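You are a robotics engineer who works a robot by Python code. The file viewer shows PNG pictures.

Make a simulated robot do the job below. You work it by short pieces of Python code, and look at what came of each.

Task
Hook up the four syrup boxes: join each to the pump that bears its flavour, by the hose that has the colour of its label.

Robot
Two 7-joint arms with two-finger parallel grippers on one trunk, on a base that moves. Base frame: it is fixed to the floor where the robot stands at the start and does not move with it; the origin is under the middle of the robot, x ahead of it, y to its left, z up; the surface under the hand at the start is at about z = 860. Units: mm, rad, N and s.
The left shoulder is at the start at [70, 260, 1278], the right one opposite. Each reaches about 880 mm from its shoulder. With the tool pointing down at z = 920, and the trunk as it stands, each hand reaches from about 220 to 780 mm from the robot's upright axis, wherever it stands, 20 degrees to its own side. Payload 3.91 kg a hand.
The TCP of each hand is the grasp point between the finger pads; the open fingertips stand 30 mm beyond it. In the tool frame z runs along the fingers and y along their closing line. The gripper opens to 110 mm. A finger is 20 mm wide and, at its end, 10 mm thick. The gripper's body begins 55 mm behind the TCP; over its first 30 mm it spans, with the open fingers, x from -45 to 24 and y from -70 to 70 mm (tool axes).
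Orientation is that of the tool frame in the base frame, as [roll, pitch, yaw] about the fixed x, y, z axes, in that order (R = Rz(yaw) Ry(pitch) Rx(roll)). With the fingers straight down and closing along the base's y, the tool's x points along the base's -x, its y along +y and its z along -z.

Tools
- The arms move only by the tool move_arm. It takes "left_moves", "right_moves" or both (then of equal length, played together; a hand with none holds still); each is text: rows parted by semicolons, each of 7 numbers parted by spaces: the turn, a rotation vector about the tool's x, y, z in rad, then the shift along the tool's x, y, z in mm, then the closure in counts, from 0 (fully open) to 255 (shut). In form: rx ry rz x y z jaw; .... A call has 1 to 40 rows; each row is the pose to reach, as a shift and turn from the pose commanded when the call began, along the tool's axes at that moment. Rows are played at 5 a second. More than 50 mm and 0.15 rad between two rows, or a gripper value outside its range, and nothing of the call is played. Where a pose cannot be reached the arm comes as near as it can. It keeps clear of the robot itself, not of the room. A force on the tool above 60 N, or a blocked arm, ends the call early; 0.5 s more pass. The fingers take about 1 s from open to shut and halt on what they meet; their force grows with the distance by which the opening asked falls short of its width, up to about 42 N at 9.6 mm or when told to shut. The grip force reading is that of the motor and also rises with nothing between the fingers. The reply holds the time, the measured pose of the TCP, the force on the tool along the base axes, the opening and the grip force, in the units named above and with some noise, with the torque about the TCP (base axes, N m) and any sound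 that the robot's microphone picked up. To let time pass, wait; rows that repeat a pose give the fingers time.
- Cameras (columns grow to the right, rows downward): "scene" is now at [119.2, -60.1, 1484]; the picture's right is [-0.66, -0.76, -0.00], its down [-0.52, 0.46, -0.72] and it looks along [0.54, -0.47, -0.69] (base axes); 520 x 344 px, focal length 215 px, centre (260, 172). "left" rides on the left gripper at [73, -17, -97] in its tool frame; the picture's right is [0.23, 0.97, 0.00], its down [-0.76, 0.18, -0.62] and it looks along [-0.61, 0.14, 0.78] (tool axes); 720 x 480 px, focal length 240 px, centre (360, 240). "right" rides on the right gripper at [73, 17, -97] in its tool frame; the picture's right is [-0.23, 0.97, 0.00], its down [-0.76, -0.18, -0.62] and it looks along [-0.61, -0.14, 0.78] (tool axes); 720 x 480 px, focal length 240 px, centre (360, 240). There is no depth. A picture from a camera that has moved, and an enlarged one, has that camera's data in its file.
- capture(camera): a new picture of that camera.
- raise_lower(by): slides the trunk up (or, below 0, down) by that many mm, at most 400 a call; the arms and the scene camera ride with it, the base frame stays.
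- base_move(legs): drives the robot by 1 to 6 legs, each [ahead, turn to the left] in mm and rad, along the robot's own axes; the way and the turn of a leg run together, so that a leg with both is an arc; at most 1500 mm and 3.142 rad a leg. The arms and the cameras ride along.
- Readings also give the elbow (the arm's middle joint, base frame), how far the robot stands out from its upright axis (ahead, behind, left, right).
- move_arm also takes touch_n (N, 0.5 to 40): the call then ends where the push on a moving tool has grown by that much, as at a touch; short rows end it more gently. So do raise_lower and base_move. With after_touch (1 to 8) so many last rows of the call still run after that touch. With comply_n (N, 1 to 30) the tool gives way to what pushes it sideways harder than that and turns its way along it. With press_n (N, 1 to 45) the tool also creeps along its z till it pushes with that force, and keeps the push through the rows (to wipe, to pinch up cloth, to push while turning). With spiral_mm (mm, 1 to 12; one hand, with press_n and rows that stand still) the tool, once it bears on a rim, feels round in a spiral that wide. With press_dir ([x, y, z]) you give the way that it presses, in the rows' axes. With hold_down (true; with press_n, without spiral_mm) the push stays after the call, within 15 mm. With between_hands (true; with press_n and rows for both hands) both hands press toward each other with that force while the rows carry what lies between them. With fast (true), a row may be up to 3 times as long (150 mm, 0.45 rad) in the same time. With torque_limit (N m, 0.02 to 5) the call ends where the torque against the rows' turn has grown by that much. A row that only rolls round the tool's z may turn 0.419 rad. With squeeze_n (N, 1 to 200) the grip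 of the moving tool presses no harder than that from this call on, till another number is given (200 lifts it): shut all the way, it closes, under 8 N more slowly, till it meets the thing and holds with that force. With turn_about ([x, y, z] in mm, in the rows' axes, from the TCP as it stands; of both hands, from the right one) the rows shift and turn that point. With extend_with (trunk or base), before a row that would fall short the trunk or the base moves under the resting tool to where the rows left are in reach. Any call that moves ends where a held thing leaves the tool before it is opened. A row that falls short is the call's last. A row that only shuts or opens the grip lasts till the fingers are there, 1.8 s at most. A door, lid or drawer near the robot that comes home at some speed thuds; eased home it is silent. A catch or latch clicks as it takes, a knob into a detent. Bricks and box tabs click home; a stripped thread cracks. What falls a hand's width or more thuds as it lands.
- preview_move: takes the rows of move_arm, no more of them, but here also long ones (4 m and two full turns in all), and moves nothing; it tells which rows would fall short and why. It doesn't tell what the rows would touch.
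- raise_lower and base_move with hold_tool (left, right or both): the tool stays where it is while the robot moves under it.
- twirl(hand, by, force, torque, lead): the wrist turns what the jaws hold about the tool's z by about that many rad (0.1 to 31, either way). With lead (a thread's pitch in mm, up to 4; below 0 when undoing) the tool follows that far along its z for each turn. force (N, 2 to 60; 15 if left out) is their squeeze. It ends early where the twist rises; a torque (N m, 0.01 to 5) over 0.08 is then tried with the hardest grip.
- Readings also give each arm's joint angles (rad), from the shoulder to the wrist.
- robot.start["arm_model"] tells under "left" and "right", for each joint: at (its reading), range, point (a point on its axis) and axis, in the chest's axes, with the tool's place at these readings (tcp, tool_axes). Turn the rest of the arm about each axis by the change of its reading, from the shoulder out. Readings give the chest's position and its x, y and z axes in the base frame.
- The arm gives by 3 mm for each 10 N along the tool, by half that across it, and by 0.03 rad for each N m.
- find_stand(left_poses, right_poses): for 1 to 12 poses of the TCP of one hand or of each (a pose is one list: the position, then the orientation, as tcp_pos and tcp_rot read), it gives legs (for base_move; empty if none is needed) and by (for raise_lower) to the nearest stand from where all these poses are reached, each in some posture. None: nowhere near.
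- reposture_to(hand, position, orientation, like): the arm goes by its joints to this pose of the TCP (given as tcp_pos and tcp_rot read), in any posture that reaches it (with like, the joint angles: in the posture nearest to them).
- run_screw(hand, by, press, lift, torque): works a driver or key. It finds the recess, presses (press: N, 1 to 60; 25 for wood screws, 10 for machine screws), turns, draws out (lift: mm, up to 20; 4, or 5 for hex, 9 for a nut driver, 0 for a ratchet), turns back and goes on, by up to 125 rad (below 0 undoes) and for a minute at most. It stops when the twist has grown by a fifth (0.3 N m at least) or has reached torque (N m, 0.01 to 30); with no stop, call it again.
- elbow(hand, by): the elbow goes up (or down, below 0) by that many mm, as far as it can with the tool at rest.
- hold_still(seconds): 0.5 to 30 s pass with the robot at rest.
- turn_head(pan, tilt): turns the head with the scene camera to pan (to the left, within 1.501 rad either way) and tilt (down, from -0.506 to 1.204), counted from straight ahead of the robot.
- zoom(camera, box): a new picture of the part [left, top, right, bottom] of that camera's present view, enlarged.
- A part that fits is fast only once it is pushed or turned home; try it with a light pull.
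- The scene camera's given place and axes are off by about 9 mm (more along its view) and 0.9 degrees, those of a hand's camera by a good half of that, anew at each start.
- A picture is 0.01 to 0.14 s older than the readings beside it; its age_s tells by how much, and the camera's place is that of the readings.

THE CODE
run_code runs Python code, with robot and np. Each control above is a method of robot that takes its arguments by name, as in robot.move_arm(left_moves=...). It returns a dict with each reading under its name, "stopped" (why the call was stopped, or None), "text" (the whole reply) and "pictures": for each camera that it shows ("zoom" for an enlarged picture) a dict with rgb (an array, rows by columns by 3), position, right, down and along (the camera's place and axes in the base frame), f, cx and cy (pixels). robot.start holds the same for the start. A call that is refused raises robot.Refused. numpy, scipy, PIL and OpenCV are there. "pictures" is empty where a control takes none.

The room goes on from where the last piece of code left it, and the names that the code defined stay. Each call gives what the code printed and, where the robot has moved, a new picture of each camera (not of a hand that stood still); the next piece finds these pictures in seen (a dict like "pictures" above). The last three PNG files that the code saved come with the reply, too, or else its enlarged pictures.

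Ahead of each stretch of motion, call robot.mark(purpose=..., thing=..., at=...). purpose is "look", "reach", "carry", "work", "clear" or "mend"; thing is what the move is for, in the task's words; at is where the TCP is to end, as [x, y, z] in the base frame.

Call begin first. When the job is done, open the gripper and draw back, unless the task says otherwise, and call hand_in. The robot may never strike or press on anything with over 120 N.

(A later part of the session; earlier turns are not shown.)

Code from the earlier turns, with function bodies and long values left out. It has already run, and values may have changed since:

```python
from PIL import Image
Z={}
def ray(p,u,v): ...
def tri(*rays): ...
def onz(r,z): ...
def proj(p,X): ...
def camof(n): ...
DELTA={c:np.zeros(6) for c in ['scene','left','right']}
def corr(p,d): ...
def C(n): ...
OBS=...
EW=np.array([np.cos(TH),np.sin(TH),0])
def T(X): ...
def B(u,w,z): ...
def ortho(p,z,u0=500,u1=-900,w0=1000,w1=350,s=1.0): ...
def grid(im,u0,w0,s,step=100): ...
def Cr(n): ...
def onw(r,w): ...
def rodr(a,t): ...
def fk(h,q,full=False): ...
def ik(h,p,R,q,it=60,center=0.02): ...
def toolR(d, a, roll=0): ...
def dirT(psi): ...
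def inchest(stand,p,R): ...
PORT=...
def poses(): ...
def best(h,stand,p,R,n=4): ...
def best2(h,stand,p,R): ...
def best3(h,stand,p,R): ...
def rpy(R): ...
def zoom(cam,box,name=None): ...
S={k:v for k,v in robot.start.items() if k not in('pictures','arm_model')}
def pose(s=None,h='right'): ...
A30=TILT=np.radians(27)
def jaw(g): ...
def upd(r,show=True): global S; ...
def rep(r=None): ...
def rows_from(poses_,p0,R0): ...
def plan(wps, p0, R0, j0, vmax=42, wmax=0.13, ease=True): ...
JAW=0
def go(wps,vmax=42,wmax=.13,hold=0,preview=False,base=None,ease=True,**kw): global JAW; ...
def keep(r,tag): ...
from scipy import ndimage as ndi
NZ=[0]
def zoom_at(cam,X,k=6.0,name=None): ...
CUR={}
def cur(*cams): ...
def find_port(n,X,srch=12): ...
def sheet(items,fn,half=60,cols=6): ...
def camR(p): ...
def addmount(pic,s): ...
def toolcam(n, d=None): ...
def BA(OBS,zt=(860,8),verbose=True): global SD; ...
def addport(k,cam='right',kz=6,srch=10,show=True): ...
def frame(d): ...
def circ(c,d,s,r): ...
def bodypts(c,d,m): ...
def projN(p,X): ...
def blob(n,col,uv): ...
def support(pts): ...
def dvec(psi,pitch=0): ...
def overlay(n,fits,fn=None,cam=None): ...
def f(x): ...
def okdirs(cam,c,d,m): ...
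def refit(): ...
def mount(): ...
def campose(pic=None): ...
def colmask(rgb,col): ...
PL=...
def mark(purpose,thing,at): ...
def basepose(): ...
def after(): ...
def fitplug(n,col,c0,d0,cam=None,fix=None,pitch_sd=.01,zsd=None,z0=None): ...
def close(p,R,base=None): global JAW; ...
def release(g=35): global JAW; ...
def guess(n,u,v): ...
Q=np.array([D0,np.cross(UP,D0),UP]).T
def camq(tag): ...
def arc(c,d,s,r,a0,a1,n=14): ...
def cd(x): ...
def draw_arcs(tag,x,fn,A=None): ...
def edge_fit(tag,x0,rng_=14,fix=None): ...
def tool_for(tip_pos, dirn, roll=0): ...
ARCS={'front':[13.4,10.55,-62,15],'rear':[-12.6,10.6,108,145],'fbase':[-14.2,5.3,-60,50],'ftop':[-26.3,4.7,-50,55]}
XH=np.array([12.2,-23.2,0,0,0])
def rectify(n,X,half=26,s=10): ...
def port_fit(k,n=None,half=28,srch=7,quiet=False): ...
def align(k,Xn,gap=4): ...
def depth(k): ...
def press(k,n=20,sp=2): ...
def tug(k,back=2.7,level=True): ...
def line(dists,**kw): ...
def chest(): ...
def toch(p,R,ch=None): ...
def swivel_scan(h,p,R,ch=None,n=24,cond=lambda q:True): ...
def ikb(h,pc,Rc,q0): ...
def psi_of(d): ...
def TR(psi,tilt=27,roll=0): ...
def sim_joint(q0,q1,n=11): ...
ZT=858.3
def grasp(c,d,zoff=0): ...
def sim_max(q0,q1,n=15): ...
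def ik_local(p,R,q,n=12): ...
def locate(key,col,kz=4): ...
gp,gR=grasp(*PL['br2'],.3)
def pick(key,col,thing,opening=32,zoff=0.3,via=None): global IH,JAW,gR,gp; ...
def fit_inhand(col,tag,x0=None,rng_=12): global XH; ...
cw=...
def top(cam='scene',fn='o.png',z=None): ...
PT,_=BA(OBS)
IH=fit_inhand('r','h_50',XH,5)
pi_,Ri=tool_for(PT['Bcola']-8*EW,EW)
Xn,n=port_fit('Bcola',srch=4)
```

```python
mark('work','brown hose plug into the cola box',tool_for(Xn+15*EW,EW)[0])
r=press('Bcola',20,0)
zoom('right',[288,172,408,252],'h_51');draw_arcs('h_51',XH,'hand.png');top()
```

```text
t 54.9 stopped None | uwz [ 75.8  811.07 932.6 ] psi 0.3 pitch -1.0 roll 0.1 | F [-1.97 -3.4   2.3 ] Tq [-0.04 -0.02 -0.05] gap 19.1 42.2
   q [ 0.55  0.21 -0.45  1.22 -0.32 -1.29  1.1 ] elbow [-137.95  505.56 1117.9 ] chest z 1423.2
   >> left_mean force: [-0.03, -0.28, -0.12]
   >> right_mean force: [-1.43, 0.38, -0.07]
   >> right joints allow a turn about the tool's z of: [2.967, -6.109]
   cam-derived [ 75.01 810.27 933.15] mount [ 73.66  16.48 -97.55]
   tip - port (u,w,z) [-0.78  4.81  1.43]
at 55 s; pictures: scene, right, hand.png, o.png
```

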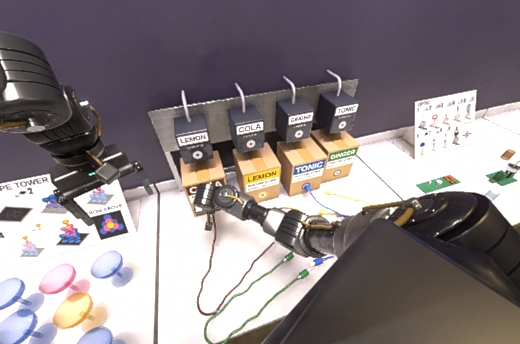

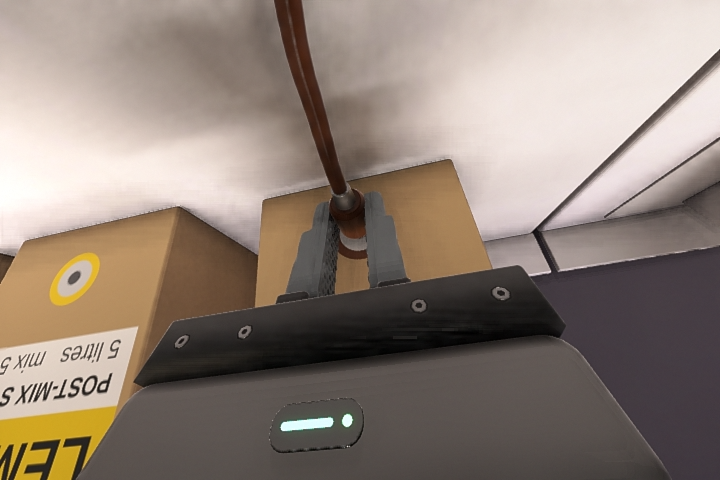

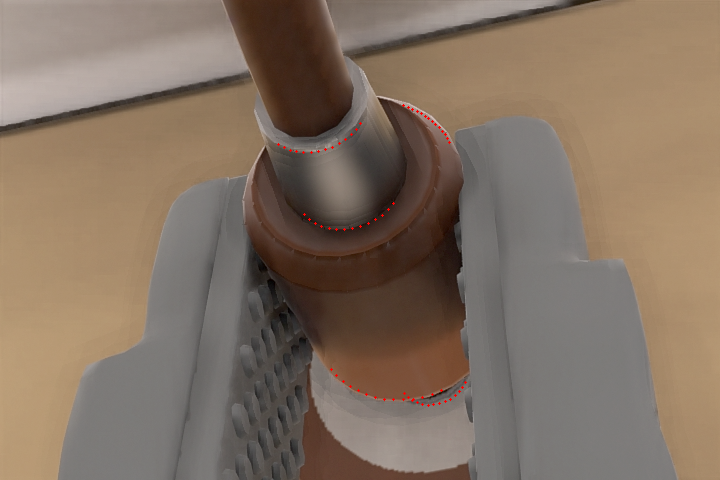

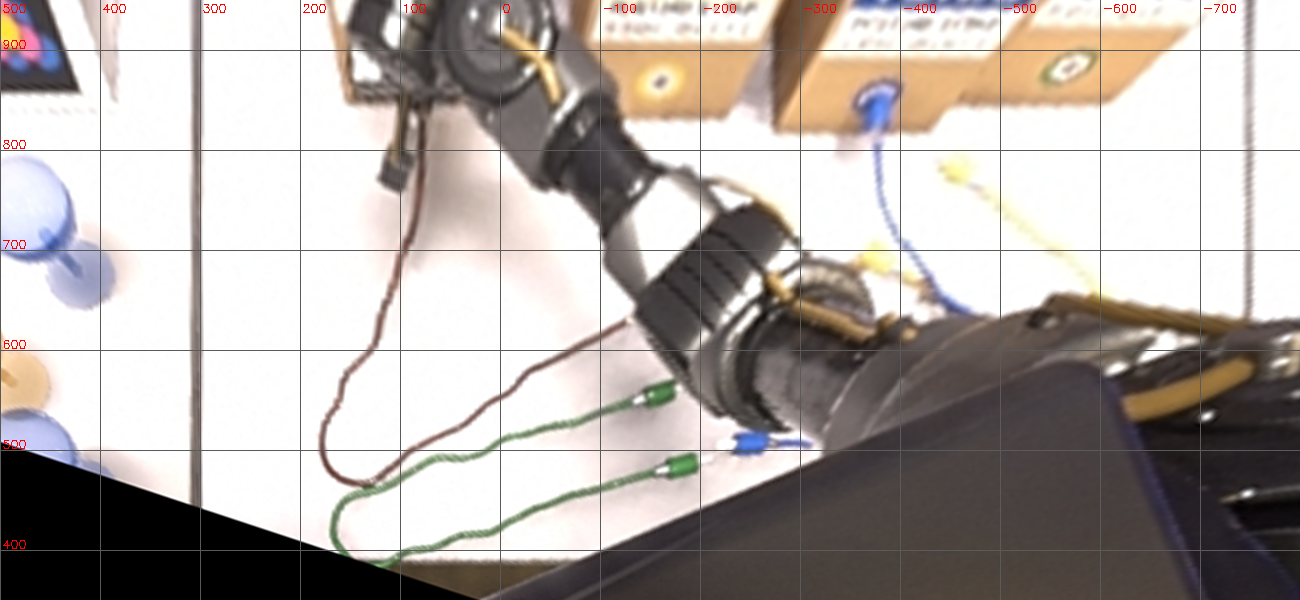

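```python
def press(k,n=20,rows=12,sp=0):
    kw=dict(spiral_mm=sp) if sp else {}
    r=robot.move_arm(right_moves='; '.join(['0 0 0 0 0 0 255']*rows),press_n=n,press_dir=[float(x) for x in IH[1]],**kw);upd(r);after();depth(k);return r
r=press('Bcola',20,9)
zoom('right',[288,172,408,252],'h_52');draw_arcs('h_52',XH,'hand.png');
```

```text
t 57.0 stopped None | uwz [ 76.21 820.33 932.1 ] psi 0.3 pitch -1.3 roll 0.0 | F [ -1.82 -12.36   2.8 ] Tq [ 0.19 -0.04 -0.04] gap 19.1 42.1
   q [ 0.58  0.2  -0.44  1.15 -0.33 -1.27  1.08] elbow [-133.47  514.96 1122.2 ] chest z 1424.4
   >> left_mean force: [-0.16, 0.12, -0.05]
   >> right_mean force: [-9.67, 3.34, 2.23]
   >> right joints allow a turn about the tool's z of: [2.967, -6.109]
   >> heard: snap
   cam-derived [ 75.88 821.24 932.29] mount [ 72.17  16.83 -96.59]
   tip - port (u,w,z) [ 0.1  15.6   0.27]
at 57 s; pictures: scene, right, hand.png
```

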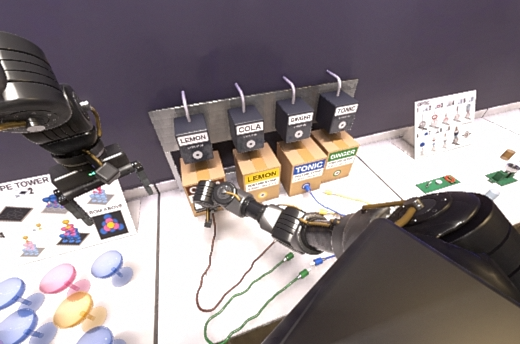

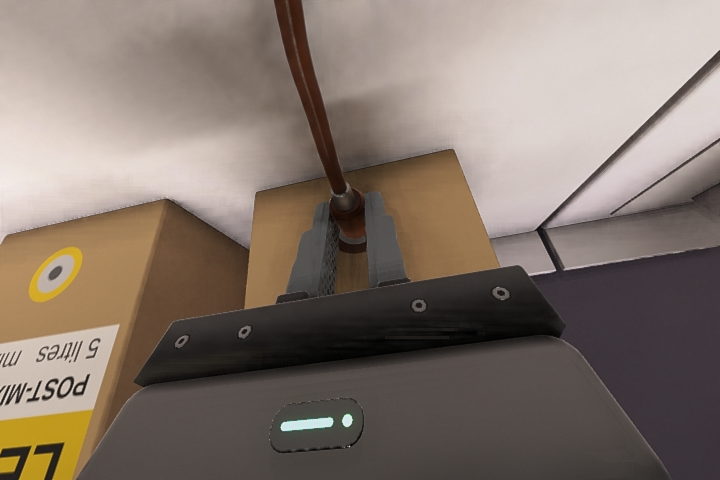

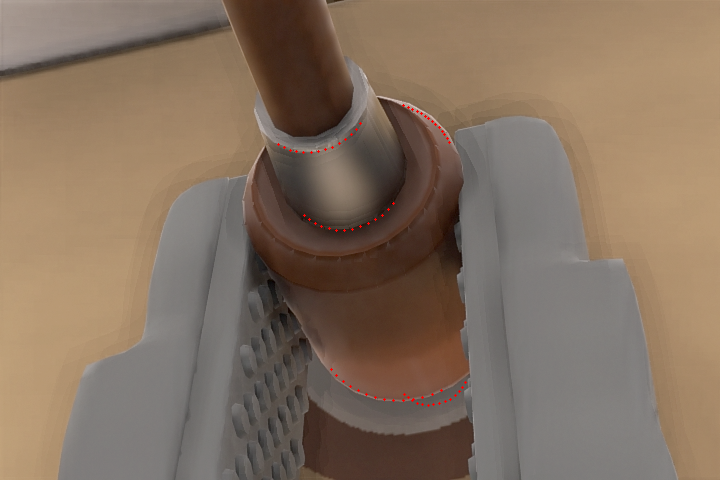

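```python
def tug(k,pull=5.):
    f0=T(S['right_force'])[1];dist=(abs(min(f0,0))+pull)/2.6;n=max(2,int(np.ceil(dist/1.8)))
    r=line([-dist*(i+1)/n for i in range(n)]+[-dist]*2);depth(k);print('   mean force uwz',T(r['right_mean force']))
    NZ[0]+=1;tag='h_%d'%NZ[0];zoom('right',[288,172,408,252],tag);draw_arcs(tag,XH,'hand.png');return r
r=tug('Bcola',4)
```

```text
t 58.3 stopped None | uwz [ 76.13 820.15 931.7 ] psi 0.4 pitch -0.9 roll 0.2 | F [0.13 3.42 2.2 ] Tq [-0.17  0.04 -0.03] gap 19.1 42.3
   q [ 0.57  0.21 -0.45  1.18 -0.32 -1.27  1.08] elbow [-136.87  514.87 1120.9 ] chest z 1422.7
   >> left_mean force: [0.32, 0.07, -0.09]
   >> right_mean force: [2.17, 0.21, 1.88]
   >> right joints allow a turn about the tool's z of: [2.967, -6.109]
   cam-derived [ 76.54 821.21 932.05] mount [ 72.17  17.69 -96.46]
   tip - port (u,w,z) [ 0.86 15.82  0.46]
   mean force uwz [1.03 1.92 1.88]
at 58 s; pictures: scene, hand.png
```

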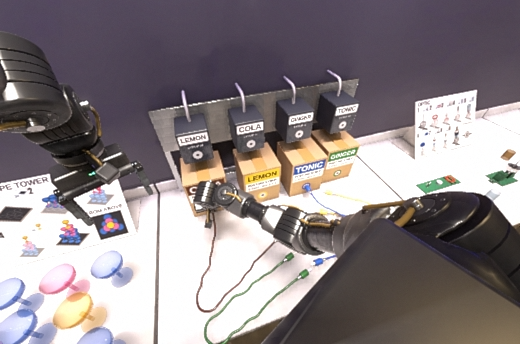

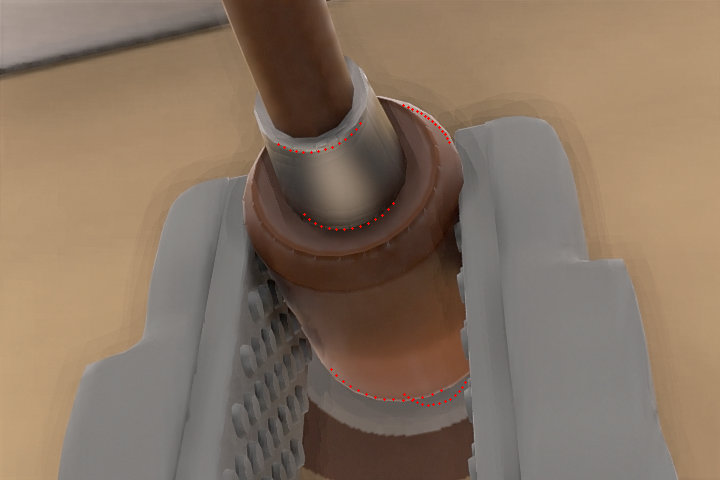

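```python
PL['br1']=(B(-158,638,869.3),dirT(np.radians(-64)))
p0,R0=basepose();up=p0-55*R0[:,2]-12*EW
gp,gR=grasp(*PL['br1']);hov=gp+[0,0,55]-14*PL['br1'][1];hovR=toolR(PL['br1'][1],TILT,np.radians(3))
wps=[(up,R0,jaw(38)),(B(-40,690,985),TR(-30),jaw(36)),(hov,hovR,jaw(36))]
go(wps,preview=True)
mark('clear','brown hose plug in the cola box',up)
release(38)
mark('reach','brown hose plug',gp)
r=go(wps,base=(p0,R0));after()
n=zoom_at('right',PL['br1'][0],3,'br_8');top()
```

```text
12 rows every row is in reach
t 59.3 stopped None | uwz [ 75.39 821.22 932.1 ] psi 0.4 pitch -0.7 roll 0.2 | F [-0.37  0.92 -0.4 ] Tq [-0.02 -0.02  0.  ] gap 38.4 0.1
   q [ 0.57  0.21 -0.46  1.17 -0.31 -1.26  1.08] elbow [-136.87  514.87 1120.9 ] chest z 1422.6
   >> left_mean force: [0.07, 0.26, 0.0]
   >> right_mean force: [0.33, -0.02, 0.3]
   >> right joints allow a turn about the tool's z of: [2.967, -6.109]
t 62.2 stopped None | uwz [-134.06  624.51  948.  ] psi -64.0 pitch -0.3 roll 3.0 | F [0.4 0.7 0.5] Tq [ 0.03 -0.04 -0.01] gap 36.3 0.1
   q [ 0.04  0.48 -0.4   1.96  0.01 -1.92  1.93] elbow [-301.48  384.25 1085.7 ] chest z 1422.3
   >> right joints allow a turn about the tool's z of: [1.222, -1.571]
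   cam-derived [-135.18  625.43  947.14] mount [ 72.48  17.76 -95.12]
at 62 s; pictures: scene, right, o.png
```

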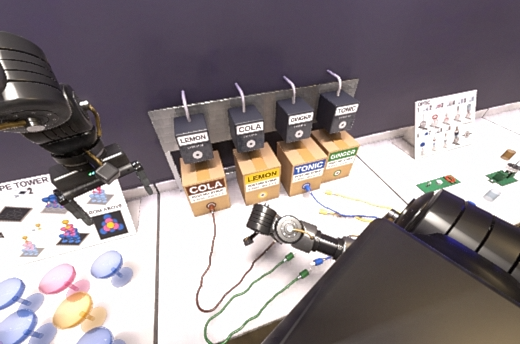

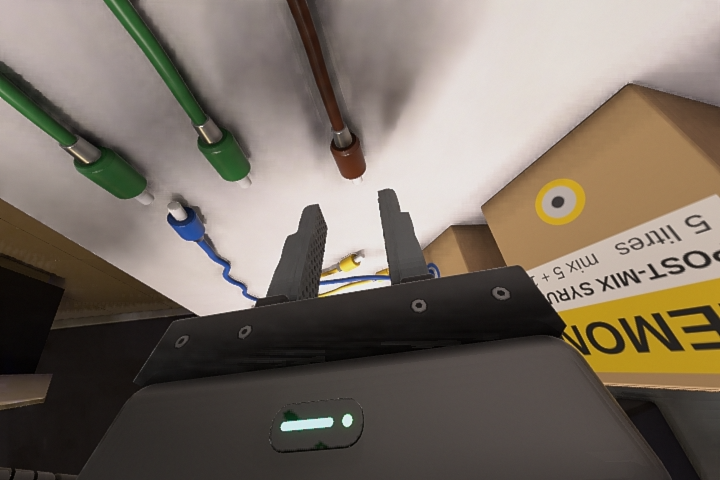

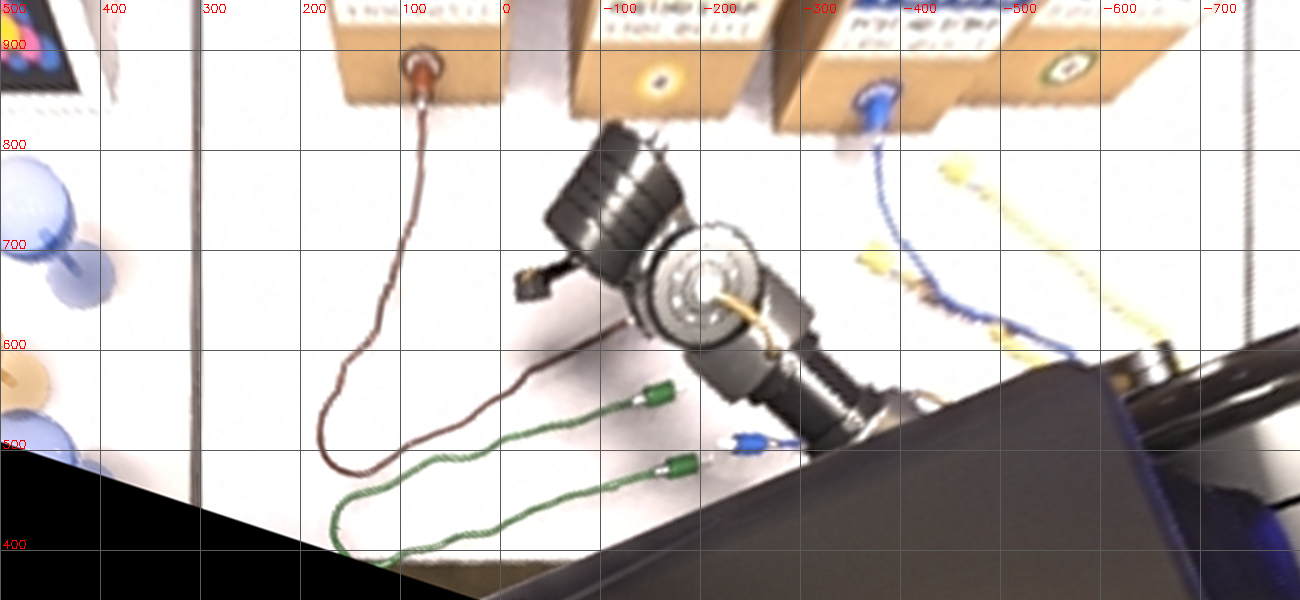

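```python
def g0(u,v): return onz(ray(corr(CUR['right'],DELTA['right']),u,v),ZT+11)
PL['br1']=(g0(347,157),PL['br1'][1]);locate('br1','r');Image.open('c.png').save('a.png')
PL['g2']=(g0(222,155),dirT(np.radians(-70)));locate('g2','g')
PL['g1']=(g0(112,172),dirT(np.radians(-75)));locate('g1','g',3);Image.open('c.png').save('b.png')
PL['b1']=(g0(186,224),dirT(np.radians(92)));locate('b1','b',5)
gp,gR=grasp(*PL['br1'],.3)
pi_,Ri=tool_for(PT['Pcola']-8*EW,EW);print(T(pi_))
def TP(psi,pitch=0,roll=0): return toolR(dvec(np.radians(psi),np.radians(pitch)),TILT,np.radians(roll))
for cw in([(gp+[0,5,45],TP(-55),255),(B(-135,700,1050),TP(-25,15),255),(B(-126,780,1160),TP(-5,10),255),(pi_,Ri,255)],
          [(gp+[0,5,45],TP(-55),255),(B(-135,700,1050),TP(-25,25),255),(B(-126,780,1160),TP(-5,15),255),(pi_,Ri,255)]):
    go([(gp,gR,JAW)]+cw+[(pi_+25*EW,Ri,255)],preview=True)
```

```text
fit z50 [-152.9   640.26  866.32] [-63.36  -0.02] rms 0.74
   br1 [-150.06  639.19  869.3 ] -63.35891323172441
  fit z51 [-159.81  554.27  866.64] [-74.9  -0.1] rms 1.43
   g2 [-157.15  554.98  869.3 ] -74.90145426292631
  fit z52 [-182.91  481.8   866.85] [-76.78  -0.05] rms 0.76
   g1 [-180.03  483.75  869.3 ] -76.78467842404321
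  fit z53 [-248.48  505.09  868.72] [90.18  0.08] rms 1.35
   b1 [-247.52  505.46  869.3 ] 90.18451248411522
[-124.02  842.54 1170.9 ]
14 rows right hand would fall short: row 12, 13, 14 (row 12: the arm would meet the robot's body; short by 14.0 mm and 0.052 rad; another posture of the arm reaches the last pose; with extend_with the robot looks for a place from which the rows are in reach)
16 rows right hand would fall short: row 14, 15, 16 (row 14: the arm would meet the robot's body; short by 13.0 mm and 0.052 rad; another posture of the arm reaches the last pose; with extend_with the robot looks for a place from which the rows are in reach)
at 62 s; pictures: scene, a.png, b.png, c.png
```

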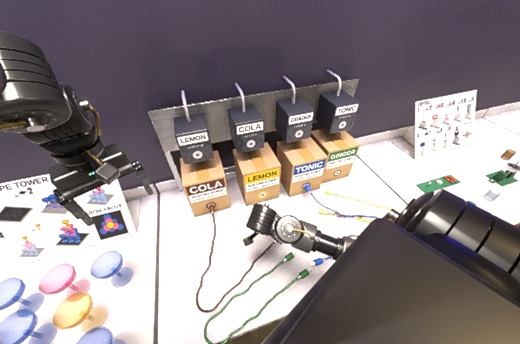

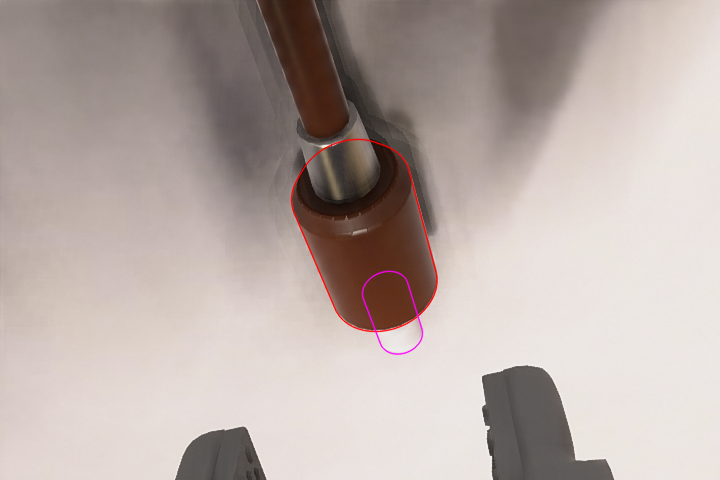

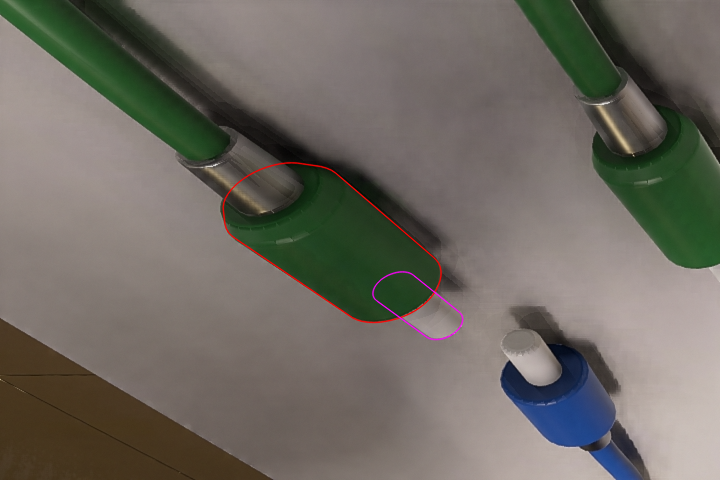

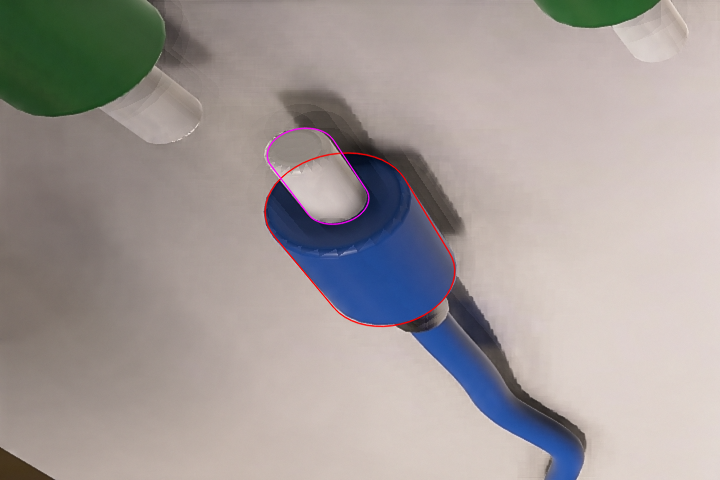

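```python
def prev(wps,**kw):
    p0,R0=pose();ps=plan(wps,p0,R0,JAW,**kw);return len(ps),robot.preview_move(right_moves=rows_from(ps,p0,R0))['text'][:175]
for roll in(-40,-20,20,40,60):
    pi_,Ri=tool_for(PT['Pcola']-8*EW,EW,np.radians(roll))
    cw=[(gp+[0,5,45],TP(-55),255),(B(-135,700,1050),TP(-25,15,roll*.5),255),(pi_+B(0,-62,-10),TP(-5,8,roll),255),(pi_,Ri,255)]
    print(roll,prev([(gp,gR,JAW)]+cw+[(pi_+25*EW,Ri,255)]))
```

```text
-40 (15, 'right hand would fall short: row 6, 7, 8, 9, 10, 11, 12, 13, 14, 15 (row 6: joint 6 at its end (1 is at the shoulder); short by 11.0 mm and 0.052 rad; another posture of the a')
-20 (14, 'right hand would fall short: row 10, 11, 12 (row 10: joint 6 at its end (1 is at the shoulder); short by 16.0 mm and 0.035 rad; another posture of the arm reaches the last pos')
20 (15, "right hand would fall short: row 12, 13, 14, 15 (row 12: the arm would meet the robot's body; short by 23.0 mm and 0.087 rad; another posture of the arm reaches the last pose;")
40 (16, 'every row is in reach')
60 (18, 'every row is in reach')
at 62 s; pictures: scene
```

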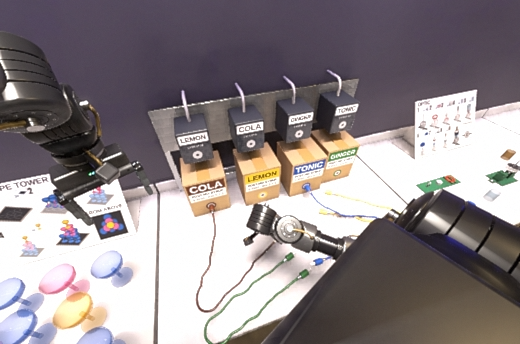

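```python
pick('br1','r','brown hose plug',35)
roll=45
pi_,Ri=tool_for(PT['Pcola']-9*EW,EW,np.radians(roll))
cw=[(gp+[0,5,45],TP(-55),255),(B(-135,700,1050),TP(-25,15,roll*.5),255),(pi_+B(0,-62,-10),TP(-5,8,roll),255),(pi_,Ri,255)]
print(prev(cw+[(pi_+25*EW,Ri,255)]))
```

```text
t 64.0 stopped None | uwz [-138.25  634.18  890.8 ] psi -63.6 pitch 0.5 roll 0.1 | F [-0.19 -0.46 -0.6 ] Tq [ 0.03  0.03 -0.02] gap 19.1 42.2
   q [ 0.06  0.47 -0.45  1.75 -0.   -1.78  1.94] elbow [-288.55  388.7  1080.9 ] chest z 1422.3
   >> right joints allow a turn about the tool's z of: [1.745, -1.92]
   cam-derived [-138.84  633.61  891.36] mount [ 72.65  16.49 -97.1 ]
   target [-139.61  633.94  891.8 ]
  in hand: fwd 12.5 up -22.5 pitch 2.8 | tip [ 41.71  -0.05 -21.07] res [-0.01  1.44  2.13 -0.3 ]
(15, 'every row is in reach')
at 64 s; pictures: scene, right, hand.png
```

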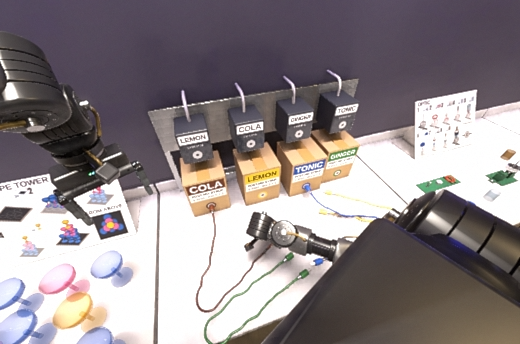

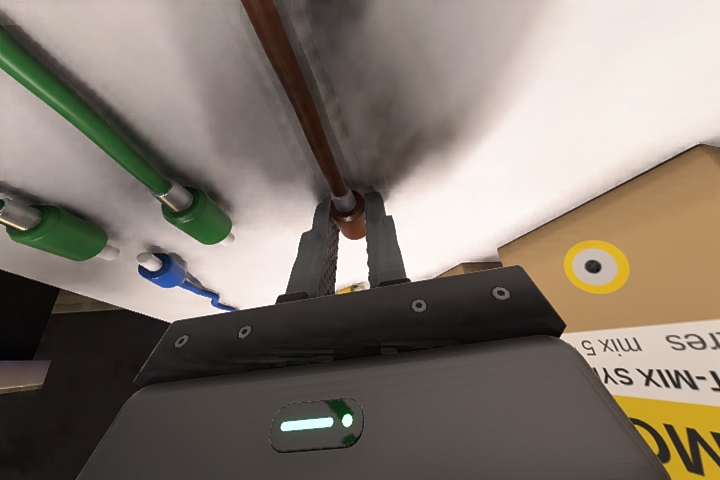

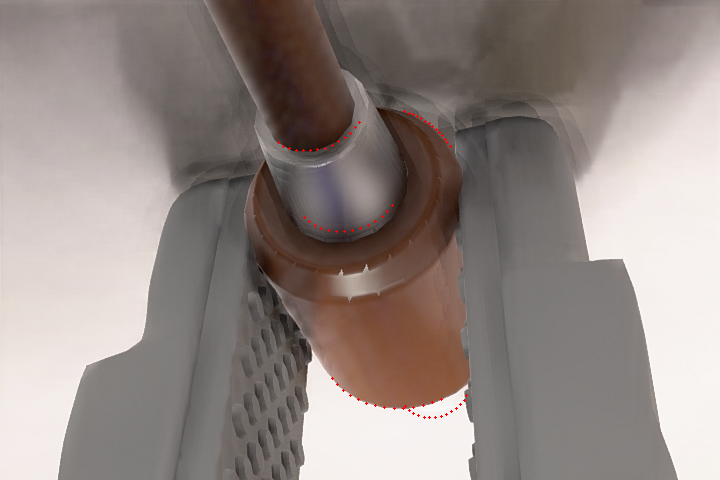

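```python
ARCS_ALL=dict(ARCS)
def fit_inhand(col,tag,x0=None,rng_=12):
    global XH,ARCS
    zoom('right',[288,172,408,252],tag)
    if x0 is None:
        ARCS={'front':ARCS_ALL['front']};x0=edge_fit(tag,[12.3,-22.6,0,0,0],rng_);x0[2]=0;ARCS=ARCS_ALL
    XH=edge_fit(tag,x0,4);c,d=cd(XH);return Q@c,Q@d
import inspect
_ef=edge_fit
IH=fit_inhand('r','h_60')
pi_,Ri=tool_for(PT['Pcola']-9*EW,EW,np.radians(roll))
cw=[(gp+[0,5,45],TP(-55),255),(B(-135,700,1050),TP(-25,15,roll*.5),255),(pi_+B(0,-62,-10),TP(-5,8,roll),255),(pi_+B(0,-14,0),Ri,255),(pi_,Ri,255)]
pv=prev(cw+[(pi_+25*EW,Ri,255)],vmax=35);print(pv)
if 'every row' in pv[1] and abs(XH[2])<.03:
    mark('carry','brown hose plug to the cola pump',pi_)
    r=go(cw,vmax=35,base=basepose());after()
    IH=fit_inhand('r','h_61',XH);Xn,n=port_fit('Pcola',srch=5)
```

```text
in hand: fwd 12.3 up -22.0 pitch 0.0 | tip [ 41.5   -0.   -21.97] res [0.]
  in hand: fwd 12.2 up -22.2 pitch 2.2 | tip [ 41.38  -0.01 -21.11] res [ 0.49  0.36 -6.42  1.23]
(16, 'every row is in reach')
at 64 s; pictures: scene, hand.png
```

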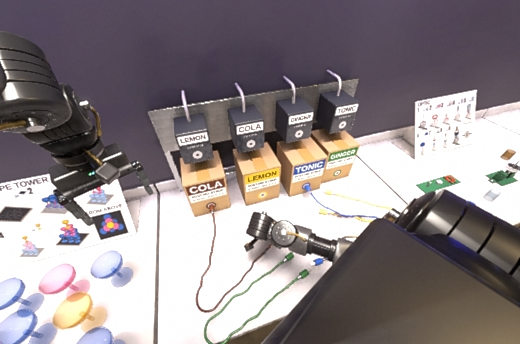

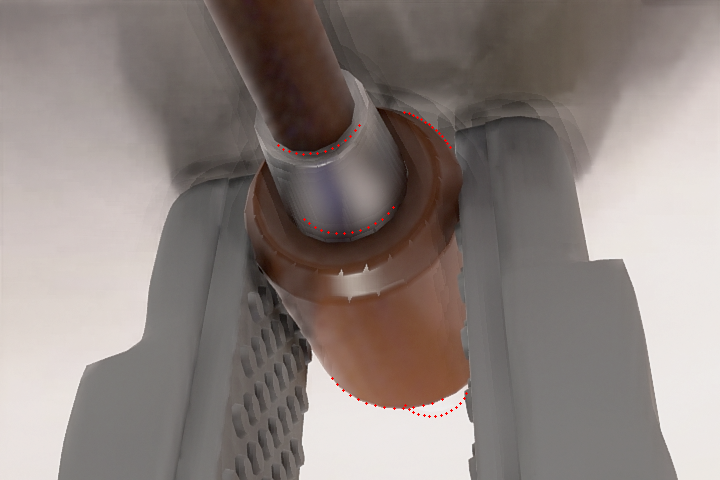

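```python
ARCS=dict(ARCS_ALL,hose=[-26.3,3.45,-45,55],rear=[-12.6,10.3,108,145])
def edge_fit(tag,x0,rng_=3.,prng=6.,quiet=False):
    cq=camq(tag);im=np.sqrt(Z[tag]['rgb'].astype(float))
    gx=np.dstack([ndi.gaussian_filter(im[...,i],1.5,order=(0,1)) for i in range(3)]);gy=np.dstack([ndi.gaussian_filter(im[...,i],1.5,order=(1,0)) for i in range(3)])
    def score(x):
        c,d=cd(x);s=0
        for k,v in ARCS.items():
            P=projN(cq,arc(c,d,*v,n=24));Tn=np.gradient(P,axis=0);N=np.c_[-Tn[:,1],Tn[:,0]];N/=np.linalg.norm(N,axis=1)[:,None]
            i=np.clip(P[:,1].astype(int),0,479);j=np.clip(P[:,0].astype(int),0,719)
            s+=np.sqrt(np.linalg.norm(gx[i,j]*N[:,:1]+gy[i,j]*N[:,1:],axis=1)).mean()*(2 if k=='front' else 1)
        return s
    best=max(((score([x0[0],x0[1]+du,x0[2]+np.radians(dp),0,0]),du,dp) for du in np.arange(-rng_,rng_+.01,.1) for dp in np.arange(-prng,prng+.01,.5)))
    x=np.array([x0[0],x0[1]+best[1],x0[2]+np.radians(best[2]),0,0]);c,d=cd(x)
    print('  in hand: fwd %.1f up %.1f pitch %.1f | tip'%(x[0],x[1],np.degrees(x[2])),c+29.2*d,'score %.2f'%best[0]);draw_arcs(tag,x,'hand.png');return x
def fit_inhand(col,tag,x0=None,rng_=None):
    global XH
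    zoom('right',[288,172,408,252],tag)
    XH=edge_fit(tag,[12.3,-22.6,0,0,0]) if x0 is None else edge_fit(tag,x0,1.5,4);c,d=cd(XH);return Q@c,Q@d
for t_ in('h_1','h_31','h_32','h_50','h_52'): edge_fit(t_,[12.3,-22.6,0,0,0],2,4)
IH=fit_inhand('r','h_60')
pi_,Ri=tool_for(PT['Pcola']-9*EW,EW,np.radians(roll))
cw=[(gp+[0,5,45],TP(-55),255),(B(-135,700,1050),TP(-25,15,roll*.5),255),(pi_+B(0,-62,-10),TP(-5,8,roll),255),(pi_+B(0,-14,0),Ri,255),(pi_,Ri,255)]
pv=prev(cw+[(pi_+25*EW,Ri,255)],vmax=35);print(pv)
if 'every row' in pv[1] and abs(XH[2])<.03:
    mark('carry','brown hose plug to the cola pump',pi_)
    r=go(cw,vmax=35,base=basepose());after()
    IH=fit_inhand('r','h_61',XH);Xn,n=port_fit('Pcola',srch=5)
```

```text
in hand: fwd 12.3 up -21.9 pitch 0.5 | tip [ 41.5    0.   -21.65] score 5.21
  in hand: fwd 12.3 up -23.2 pitch 1.0 | tip [ 41.5    0.   -22.69] score 5.64
  in hand: fwd 12.3 up -23.2 pitch 0.5 | tip [ 41.5    0.   -22.95] score 5.26
  in hand: fwd 12.3 up -23.3 pitch 1.5 | tip [ 41.49   0.   -22.54] score 4.86
  in hand: fwd 12.3 up -23.0 pitch 2.0 | tip [ 41.48   0.   -21.98] score 4.24
  in hand: fwd 12.3 up -22.4 pitch 2.5 | tip [ 41.47   0.   -21.13] score 5.98
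(16, 'every row is in reach')
at 64 s; pictures: scene, hand.png
```

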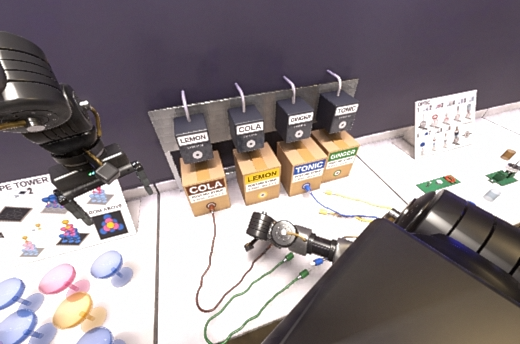

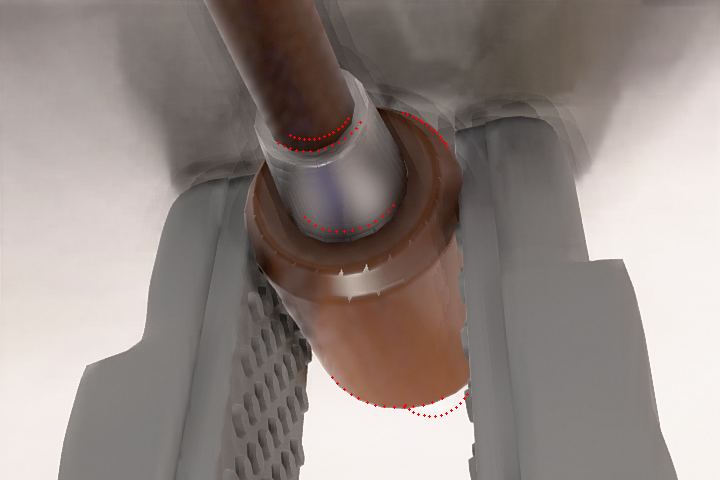

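```python
ARCS_DRAW=dict(ARCS)
def fit_inhand(col,tag,x0=None,rng_=None):
    global XH,ARCS
    zoom('right',[288,172,408,252],tag);ARCS={'front':ARCS_DRAW['front']}
    XH=edge_fit(tag,[12.3,-22.6,0,0,0],2.5,0) if x0 is None else edge_fit(tag,x0,1.2,0)
    ARCS=ARCS_DRAW;draw_arcs(tag,XH,'hand.png');c,d=cd(XH);return Q@c,Q@d
IH=fit_inhand('r','h_60')
pi_,Ri=tool_for(PT['Pcola']-9*EW,EW,np.radians(roll))
cw=[(gp+[0,5,45],TP(-55),255),(B(-135,700,1050),TP(-25,15,roll*.5),255),(pi_+B(0,-62,-10),TP(-5,8,roll),255),(pi_+B(0,-14,0),Ri,255),(pi_,Ri,255)]
pv=prev(cw+[(pi_+25*EW,Ri,255)],vmax=35);print(pv)
if 'every row' in pv[1]:
    mark('carry','brown hose plug to the cola pump',pi_)
    r=go(cw,vmax=35,base=basepose());after()
    IH=fit_inhand('r','h_61',XH);Xn,n=port_fit('Pcola',srch=5)
```

```text
in hand: fwd 12.3 up -21.9 pitch 0.0 | tip [ 41.5   0.  -21.9] score 3.20
(16, 'every row is in reach')
t 68.0 stopped None | uwz [-141.09  841.28 1162.1 ] psi 0.3 pitch 0.1 roll 45.2 | F [ 0.58 -0.68 -1.9 ] Tq [-0.06 -0.01 -0.02] gap 19.2 42.1
   q [ 0.49  0.93 -0.05  1.58 -1.22 -0.2   2.16] elbow [-389.71  521.65 1238.5 ] chest z 1424.7
   >> right joints allow a turn about the tool's z of: [0.873, -5.411]
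   cam-derived [-141.46  842.34 1162.03] mount [ 72.62  17.25 -96.01]
  in hand: fwd 12.3 up -21.9 pitch 0.0 | tip [ 41.5   0.  -21.9] score 2.63
  port Pcola [-124.08  891.43 1148.82] scale 1.010 | tip [-125.72  884.45 1146.12] dir [0. 1. 0.] | port-tip [1.63 6.97 2.7 ]
at 69 s; pictures: scene, right, hand.png, port.png
```

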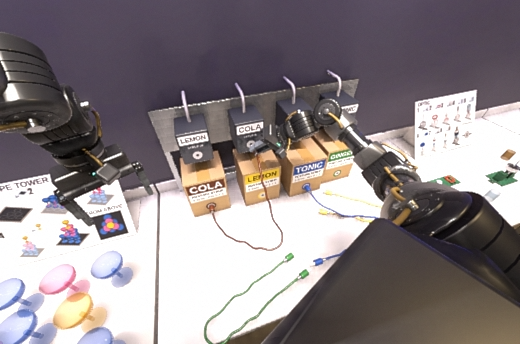

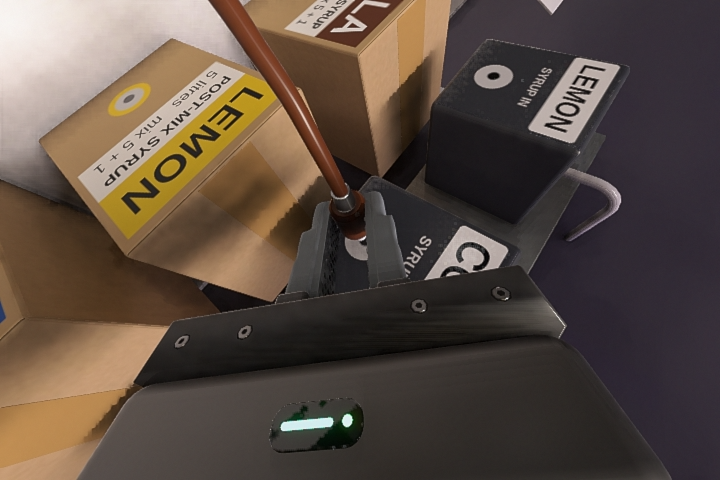

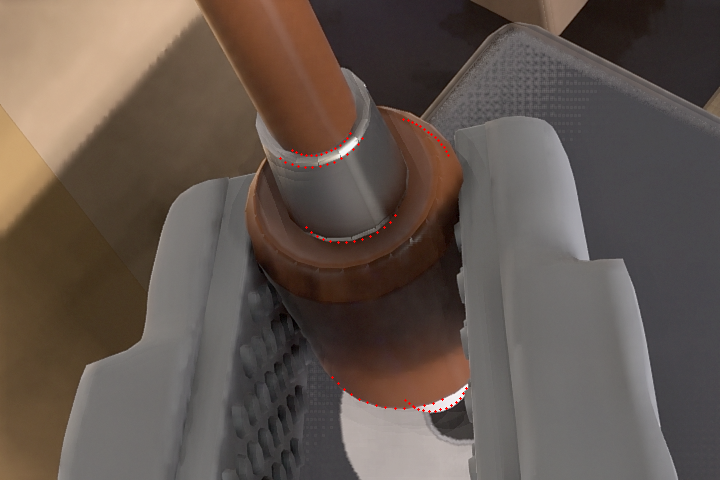

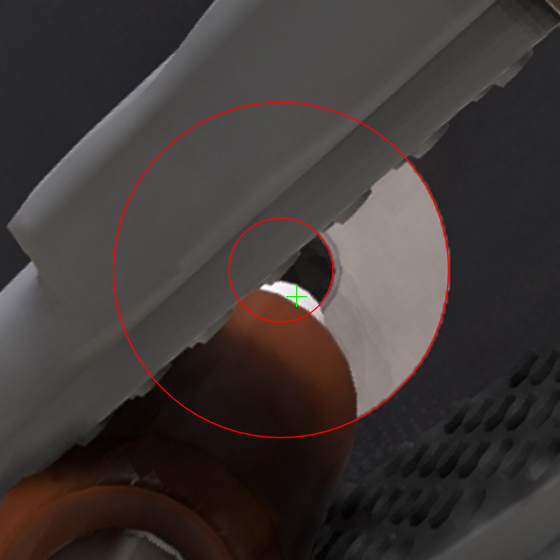

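```python
o=addport('Plemon',srch=8);OBS['Plemon'].append(o)
def align(k,Xn,gap=4):
    p0,R0=campose();tip=p0+R0@(IH[0]+29.2*IH[1])
    r=robot.move_arm(right_moves=rows_from([(p0+(Xn-gap*EW-tip),R0,255)],p0,R0));upd(r);after()
mark('work','brown hose plug into the cola pump',tool_for(Xn+15*EW,EW,np.radians(roll))[0])
align('Pcola',Xn,4.5);Xn,n=port_fit('Pcola',srch=4)
```

```text
Plemon right pred [362.5  242.51] found 363.5 246.3 area 62
t 71.9 stopped None | uwz [-139.2   845.26 1163.8 ] psi -0.0 pitch 0.1 roll 45.2 | F [ 0.4  0.7 -0.1] Tq [-0.01 -0.02  0.  ] gap 19.2 41.9
   q [ 0.5   0.93 -0.06  1.57 -1.22 -0.2   2.16] elbow [-386.11  526.87 1238.5 ] chest z 1424.0
   >> right joints allow a turn about the tool's z of: [0.873, -5.411]
   cam-derived [-139.02  843.64 1164.11] mount [ 74.57  17.31 -97.58]
  port Pcola [-122.88  891.43 1148.72] scale 1.025 | tip [-123.45  885.09 1148.85] dir [0. 1. 0.] | port-tip [ 0.57  6.34 -0.13]
at 72 s; pictures: scene, port.png
```

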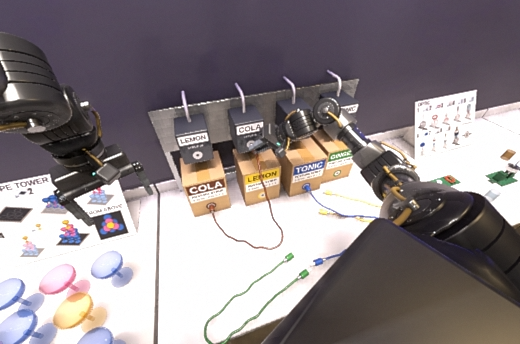

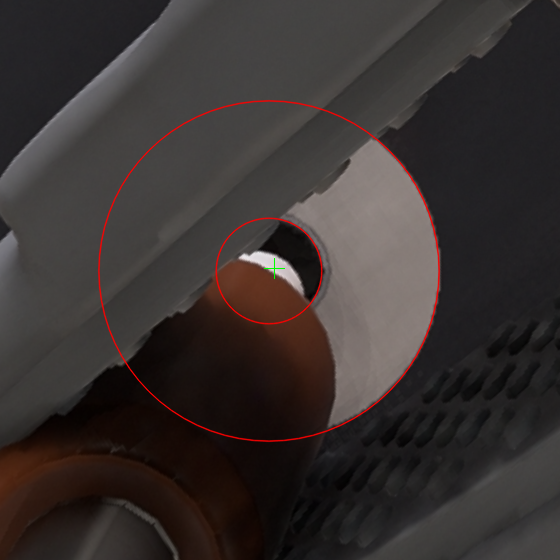

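```python
r=press('Pcola',20,12)
zoom('right',[288,172,408,252],'h_62');draw_arcs('h_62',XH,'hand.png');
```

```text
t 76.8 stopped None | uwz [-139.27  865.03 1165.2 ] psi 0.7 pitch -0.3 roll 45.0 | F [ -0.3  -12.35   1.1 ] Tq [0.08 0.   0.1 ] gap 19.2 42.1
   q [ 0.6   0.91 -0.12  1.44 -1.24 -0.18  2.09] elbow [-373.88  545.7  1245.9 ] chest z 1423.7
   >> left_mean force: [-0.1, -0.11, 0.08]
   >> right_mean force: [-8.26, 2.67, 0.13]
   >> right joints allow a turn about the tool's z of: [1.047, -5.411]
   >> heard: snap
   cam-derived [-139.    865.27 1164.63] mount [ 73.18  17.16 -96.07]
   tip - port (u,w,z) [ 0.95 15.06  1.06]
at 77 s; pictures: scene, right, hand.png
```

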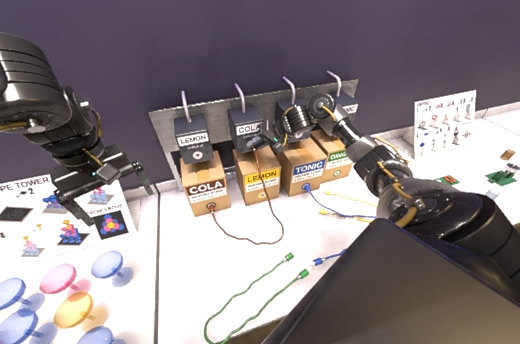

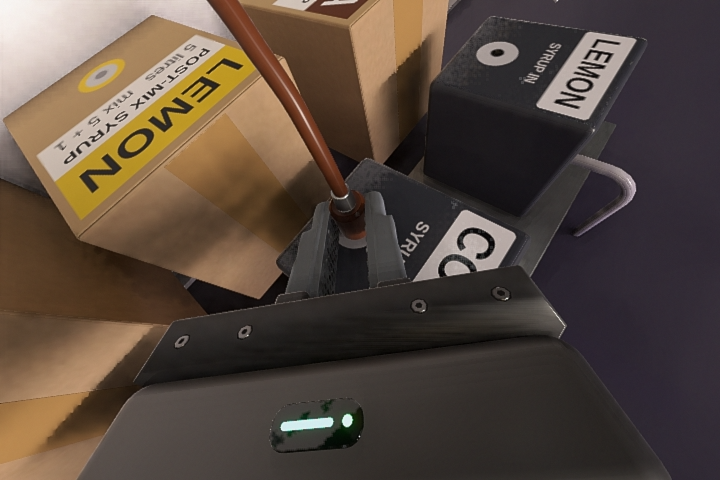

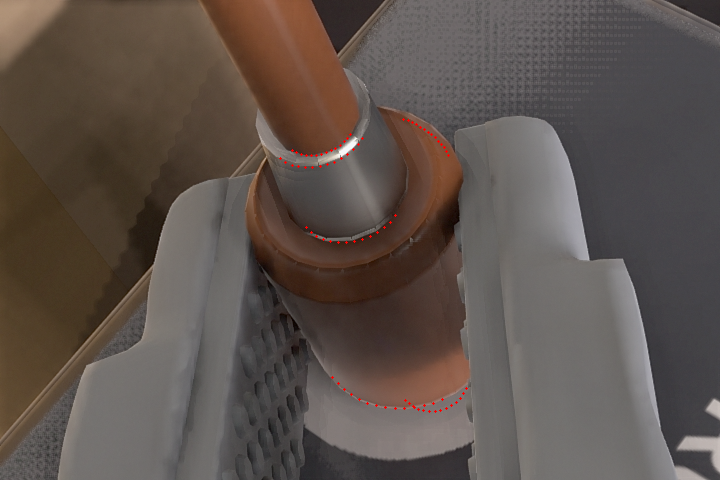

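```python
r=tug('Pcola',6)
cur('left','scene')
zoom('scene',[190,120,340,260],'s_11');zoom('left',[0,0,330,220],'l_11')
Image.fromarray(Z['s_11']['rgb']).resize((1040,688)).save('a.png');Image.fromarray(Z['l_11']['rgb']).save('b.png')
```

```text
t 78.2 stopped None | uwz [-138.88  864.65 1164.9 ] psi -0.1 pitch 0.2 roll 45.0 | F [-1.98  2.78  2.  ] Tq [-0.2   0.01 -0.09] gap 19.2 42.0
   q [ 0.58  0.91 -0.1   1.48 -1.22 -0.2   2.11] elbow [-377.67  538.73 1243.8 ] chest z 1425.3
   >> left_mean force: [-0.1, -0.18, 0.14]
   >> right_mean force: [1.58, -2.6, 2.06]
   >> right joints allow a turn about the tool's z of: [0.873, -5.411]
   cam-derived [-139.98  864.35 1165.42] mount [ 73.04  16.39 -97.85]
   tip - port (u,w,z) [-0.52 14.53  2.4 ]
   mean force uwz [-1.79  2.46  2.06]
at 78 s; pictures: scene, hand.png, a.png, b.png
```

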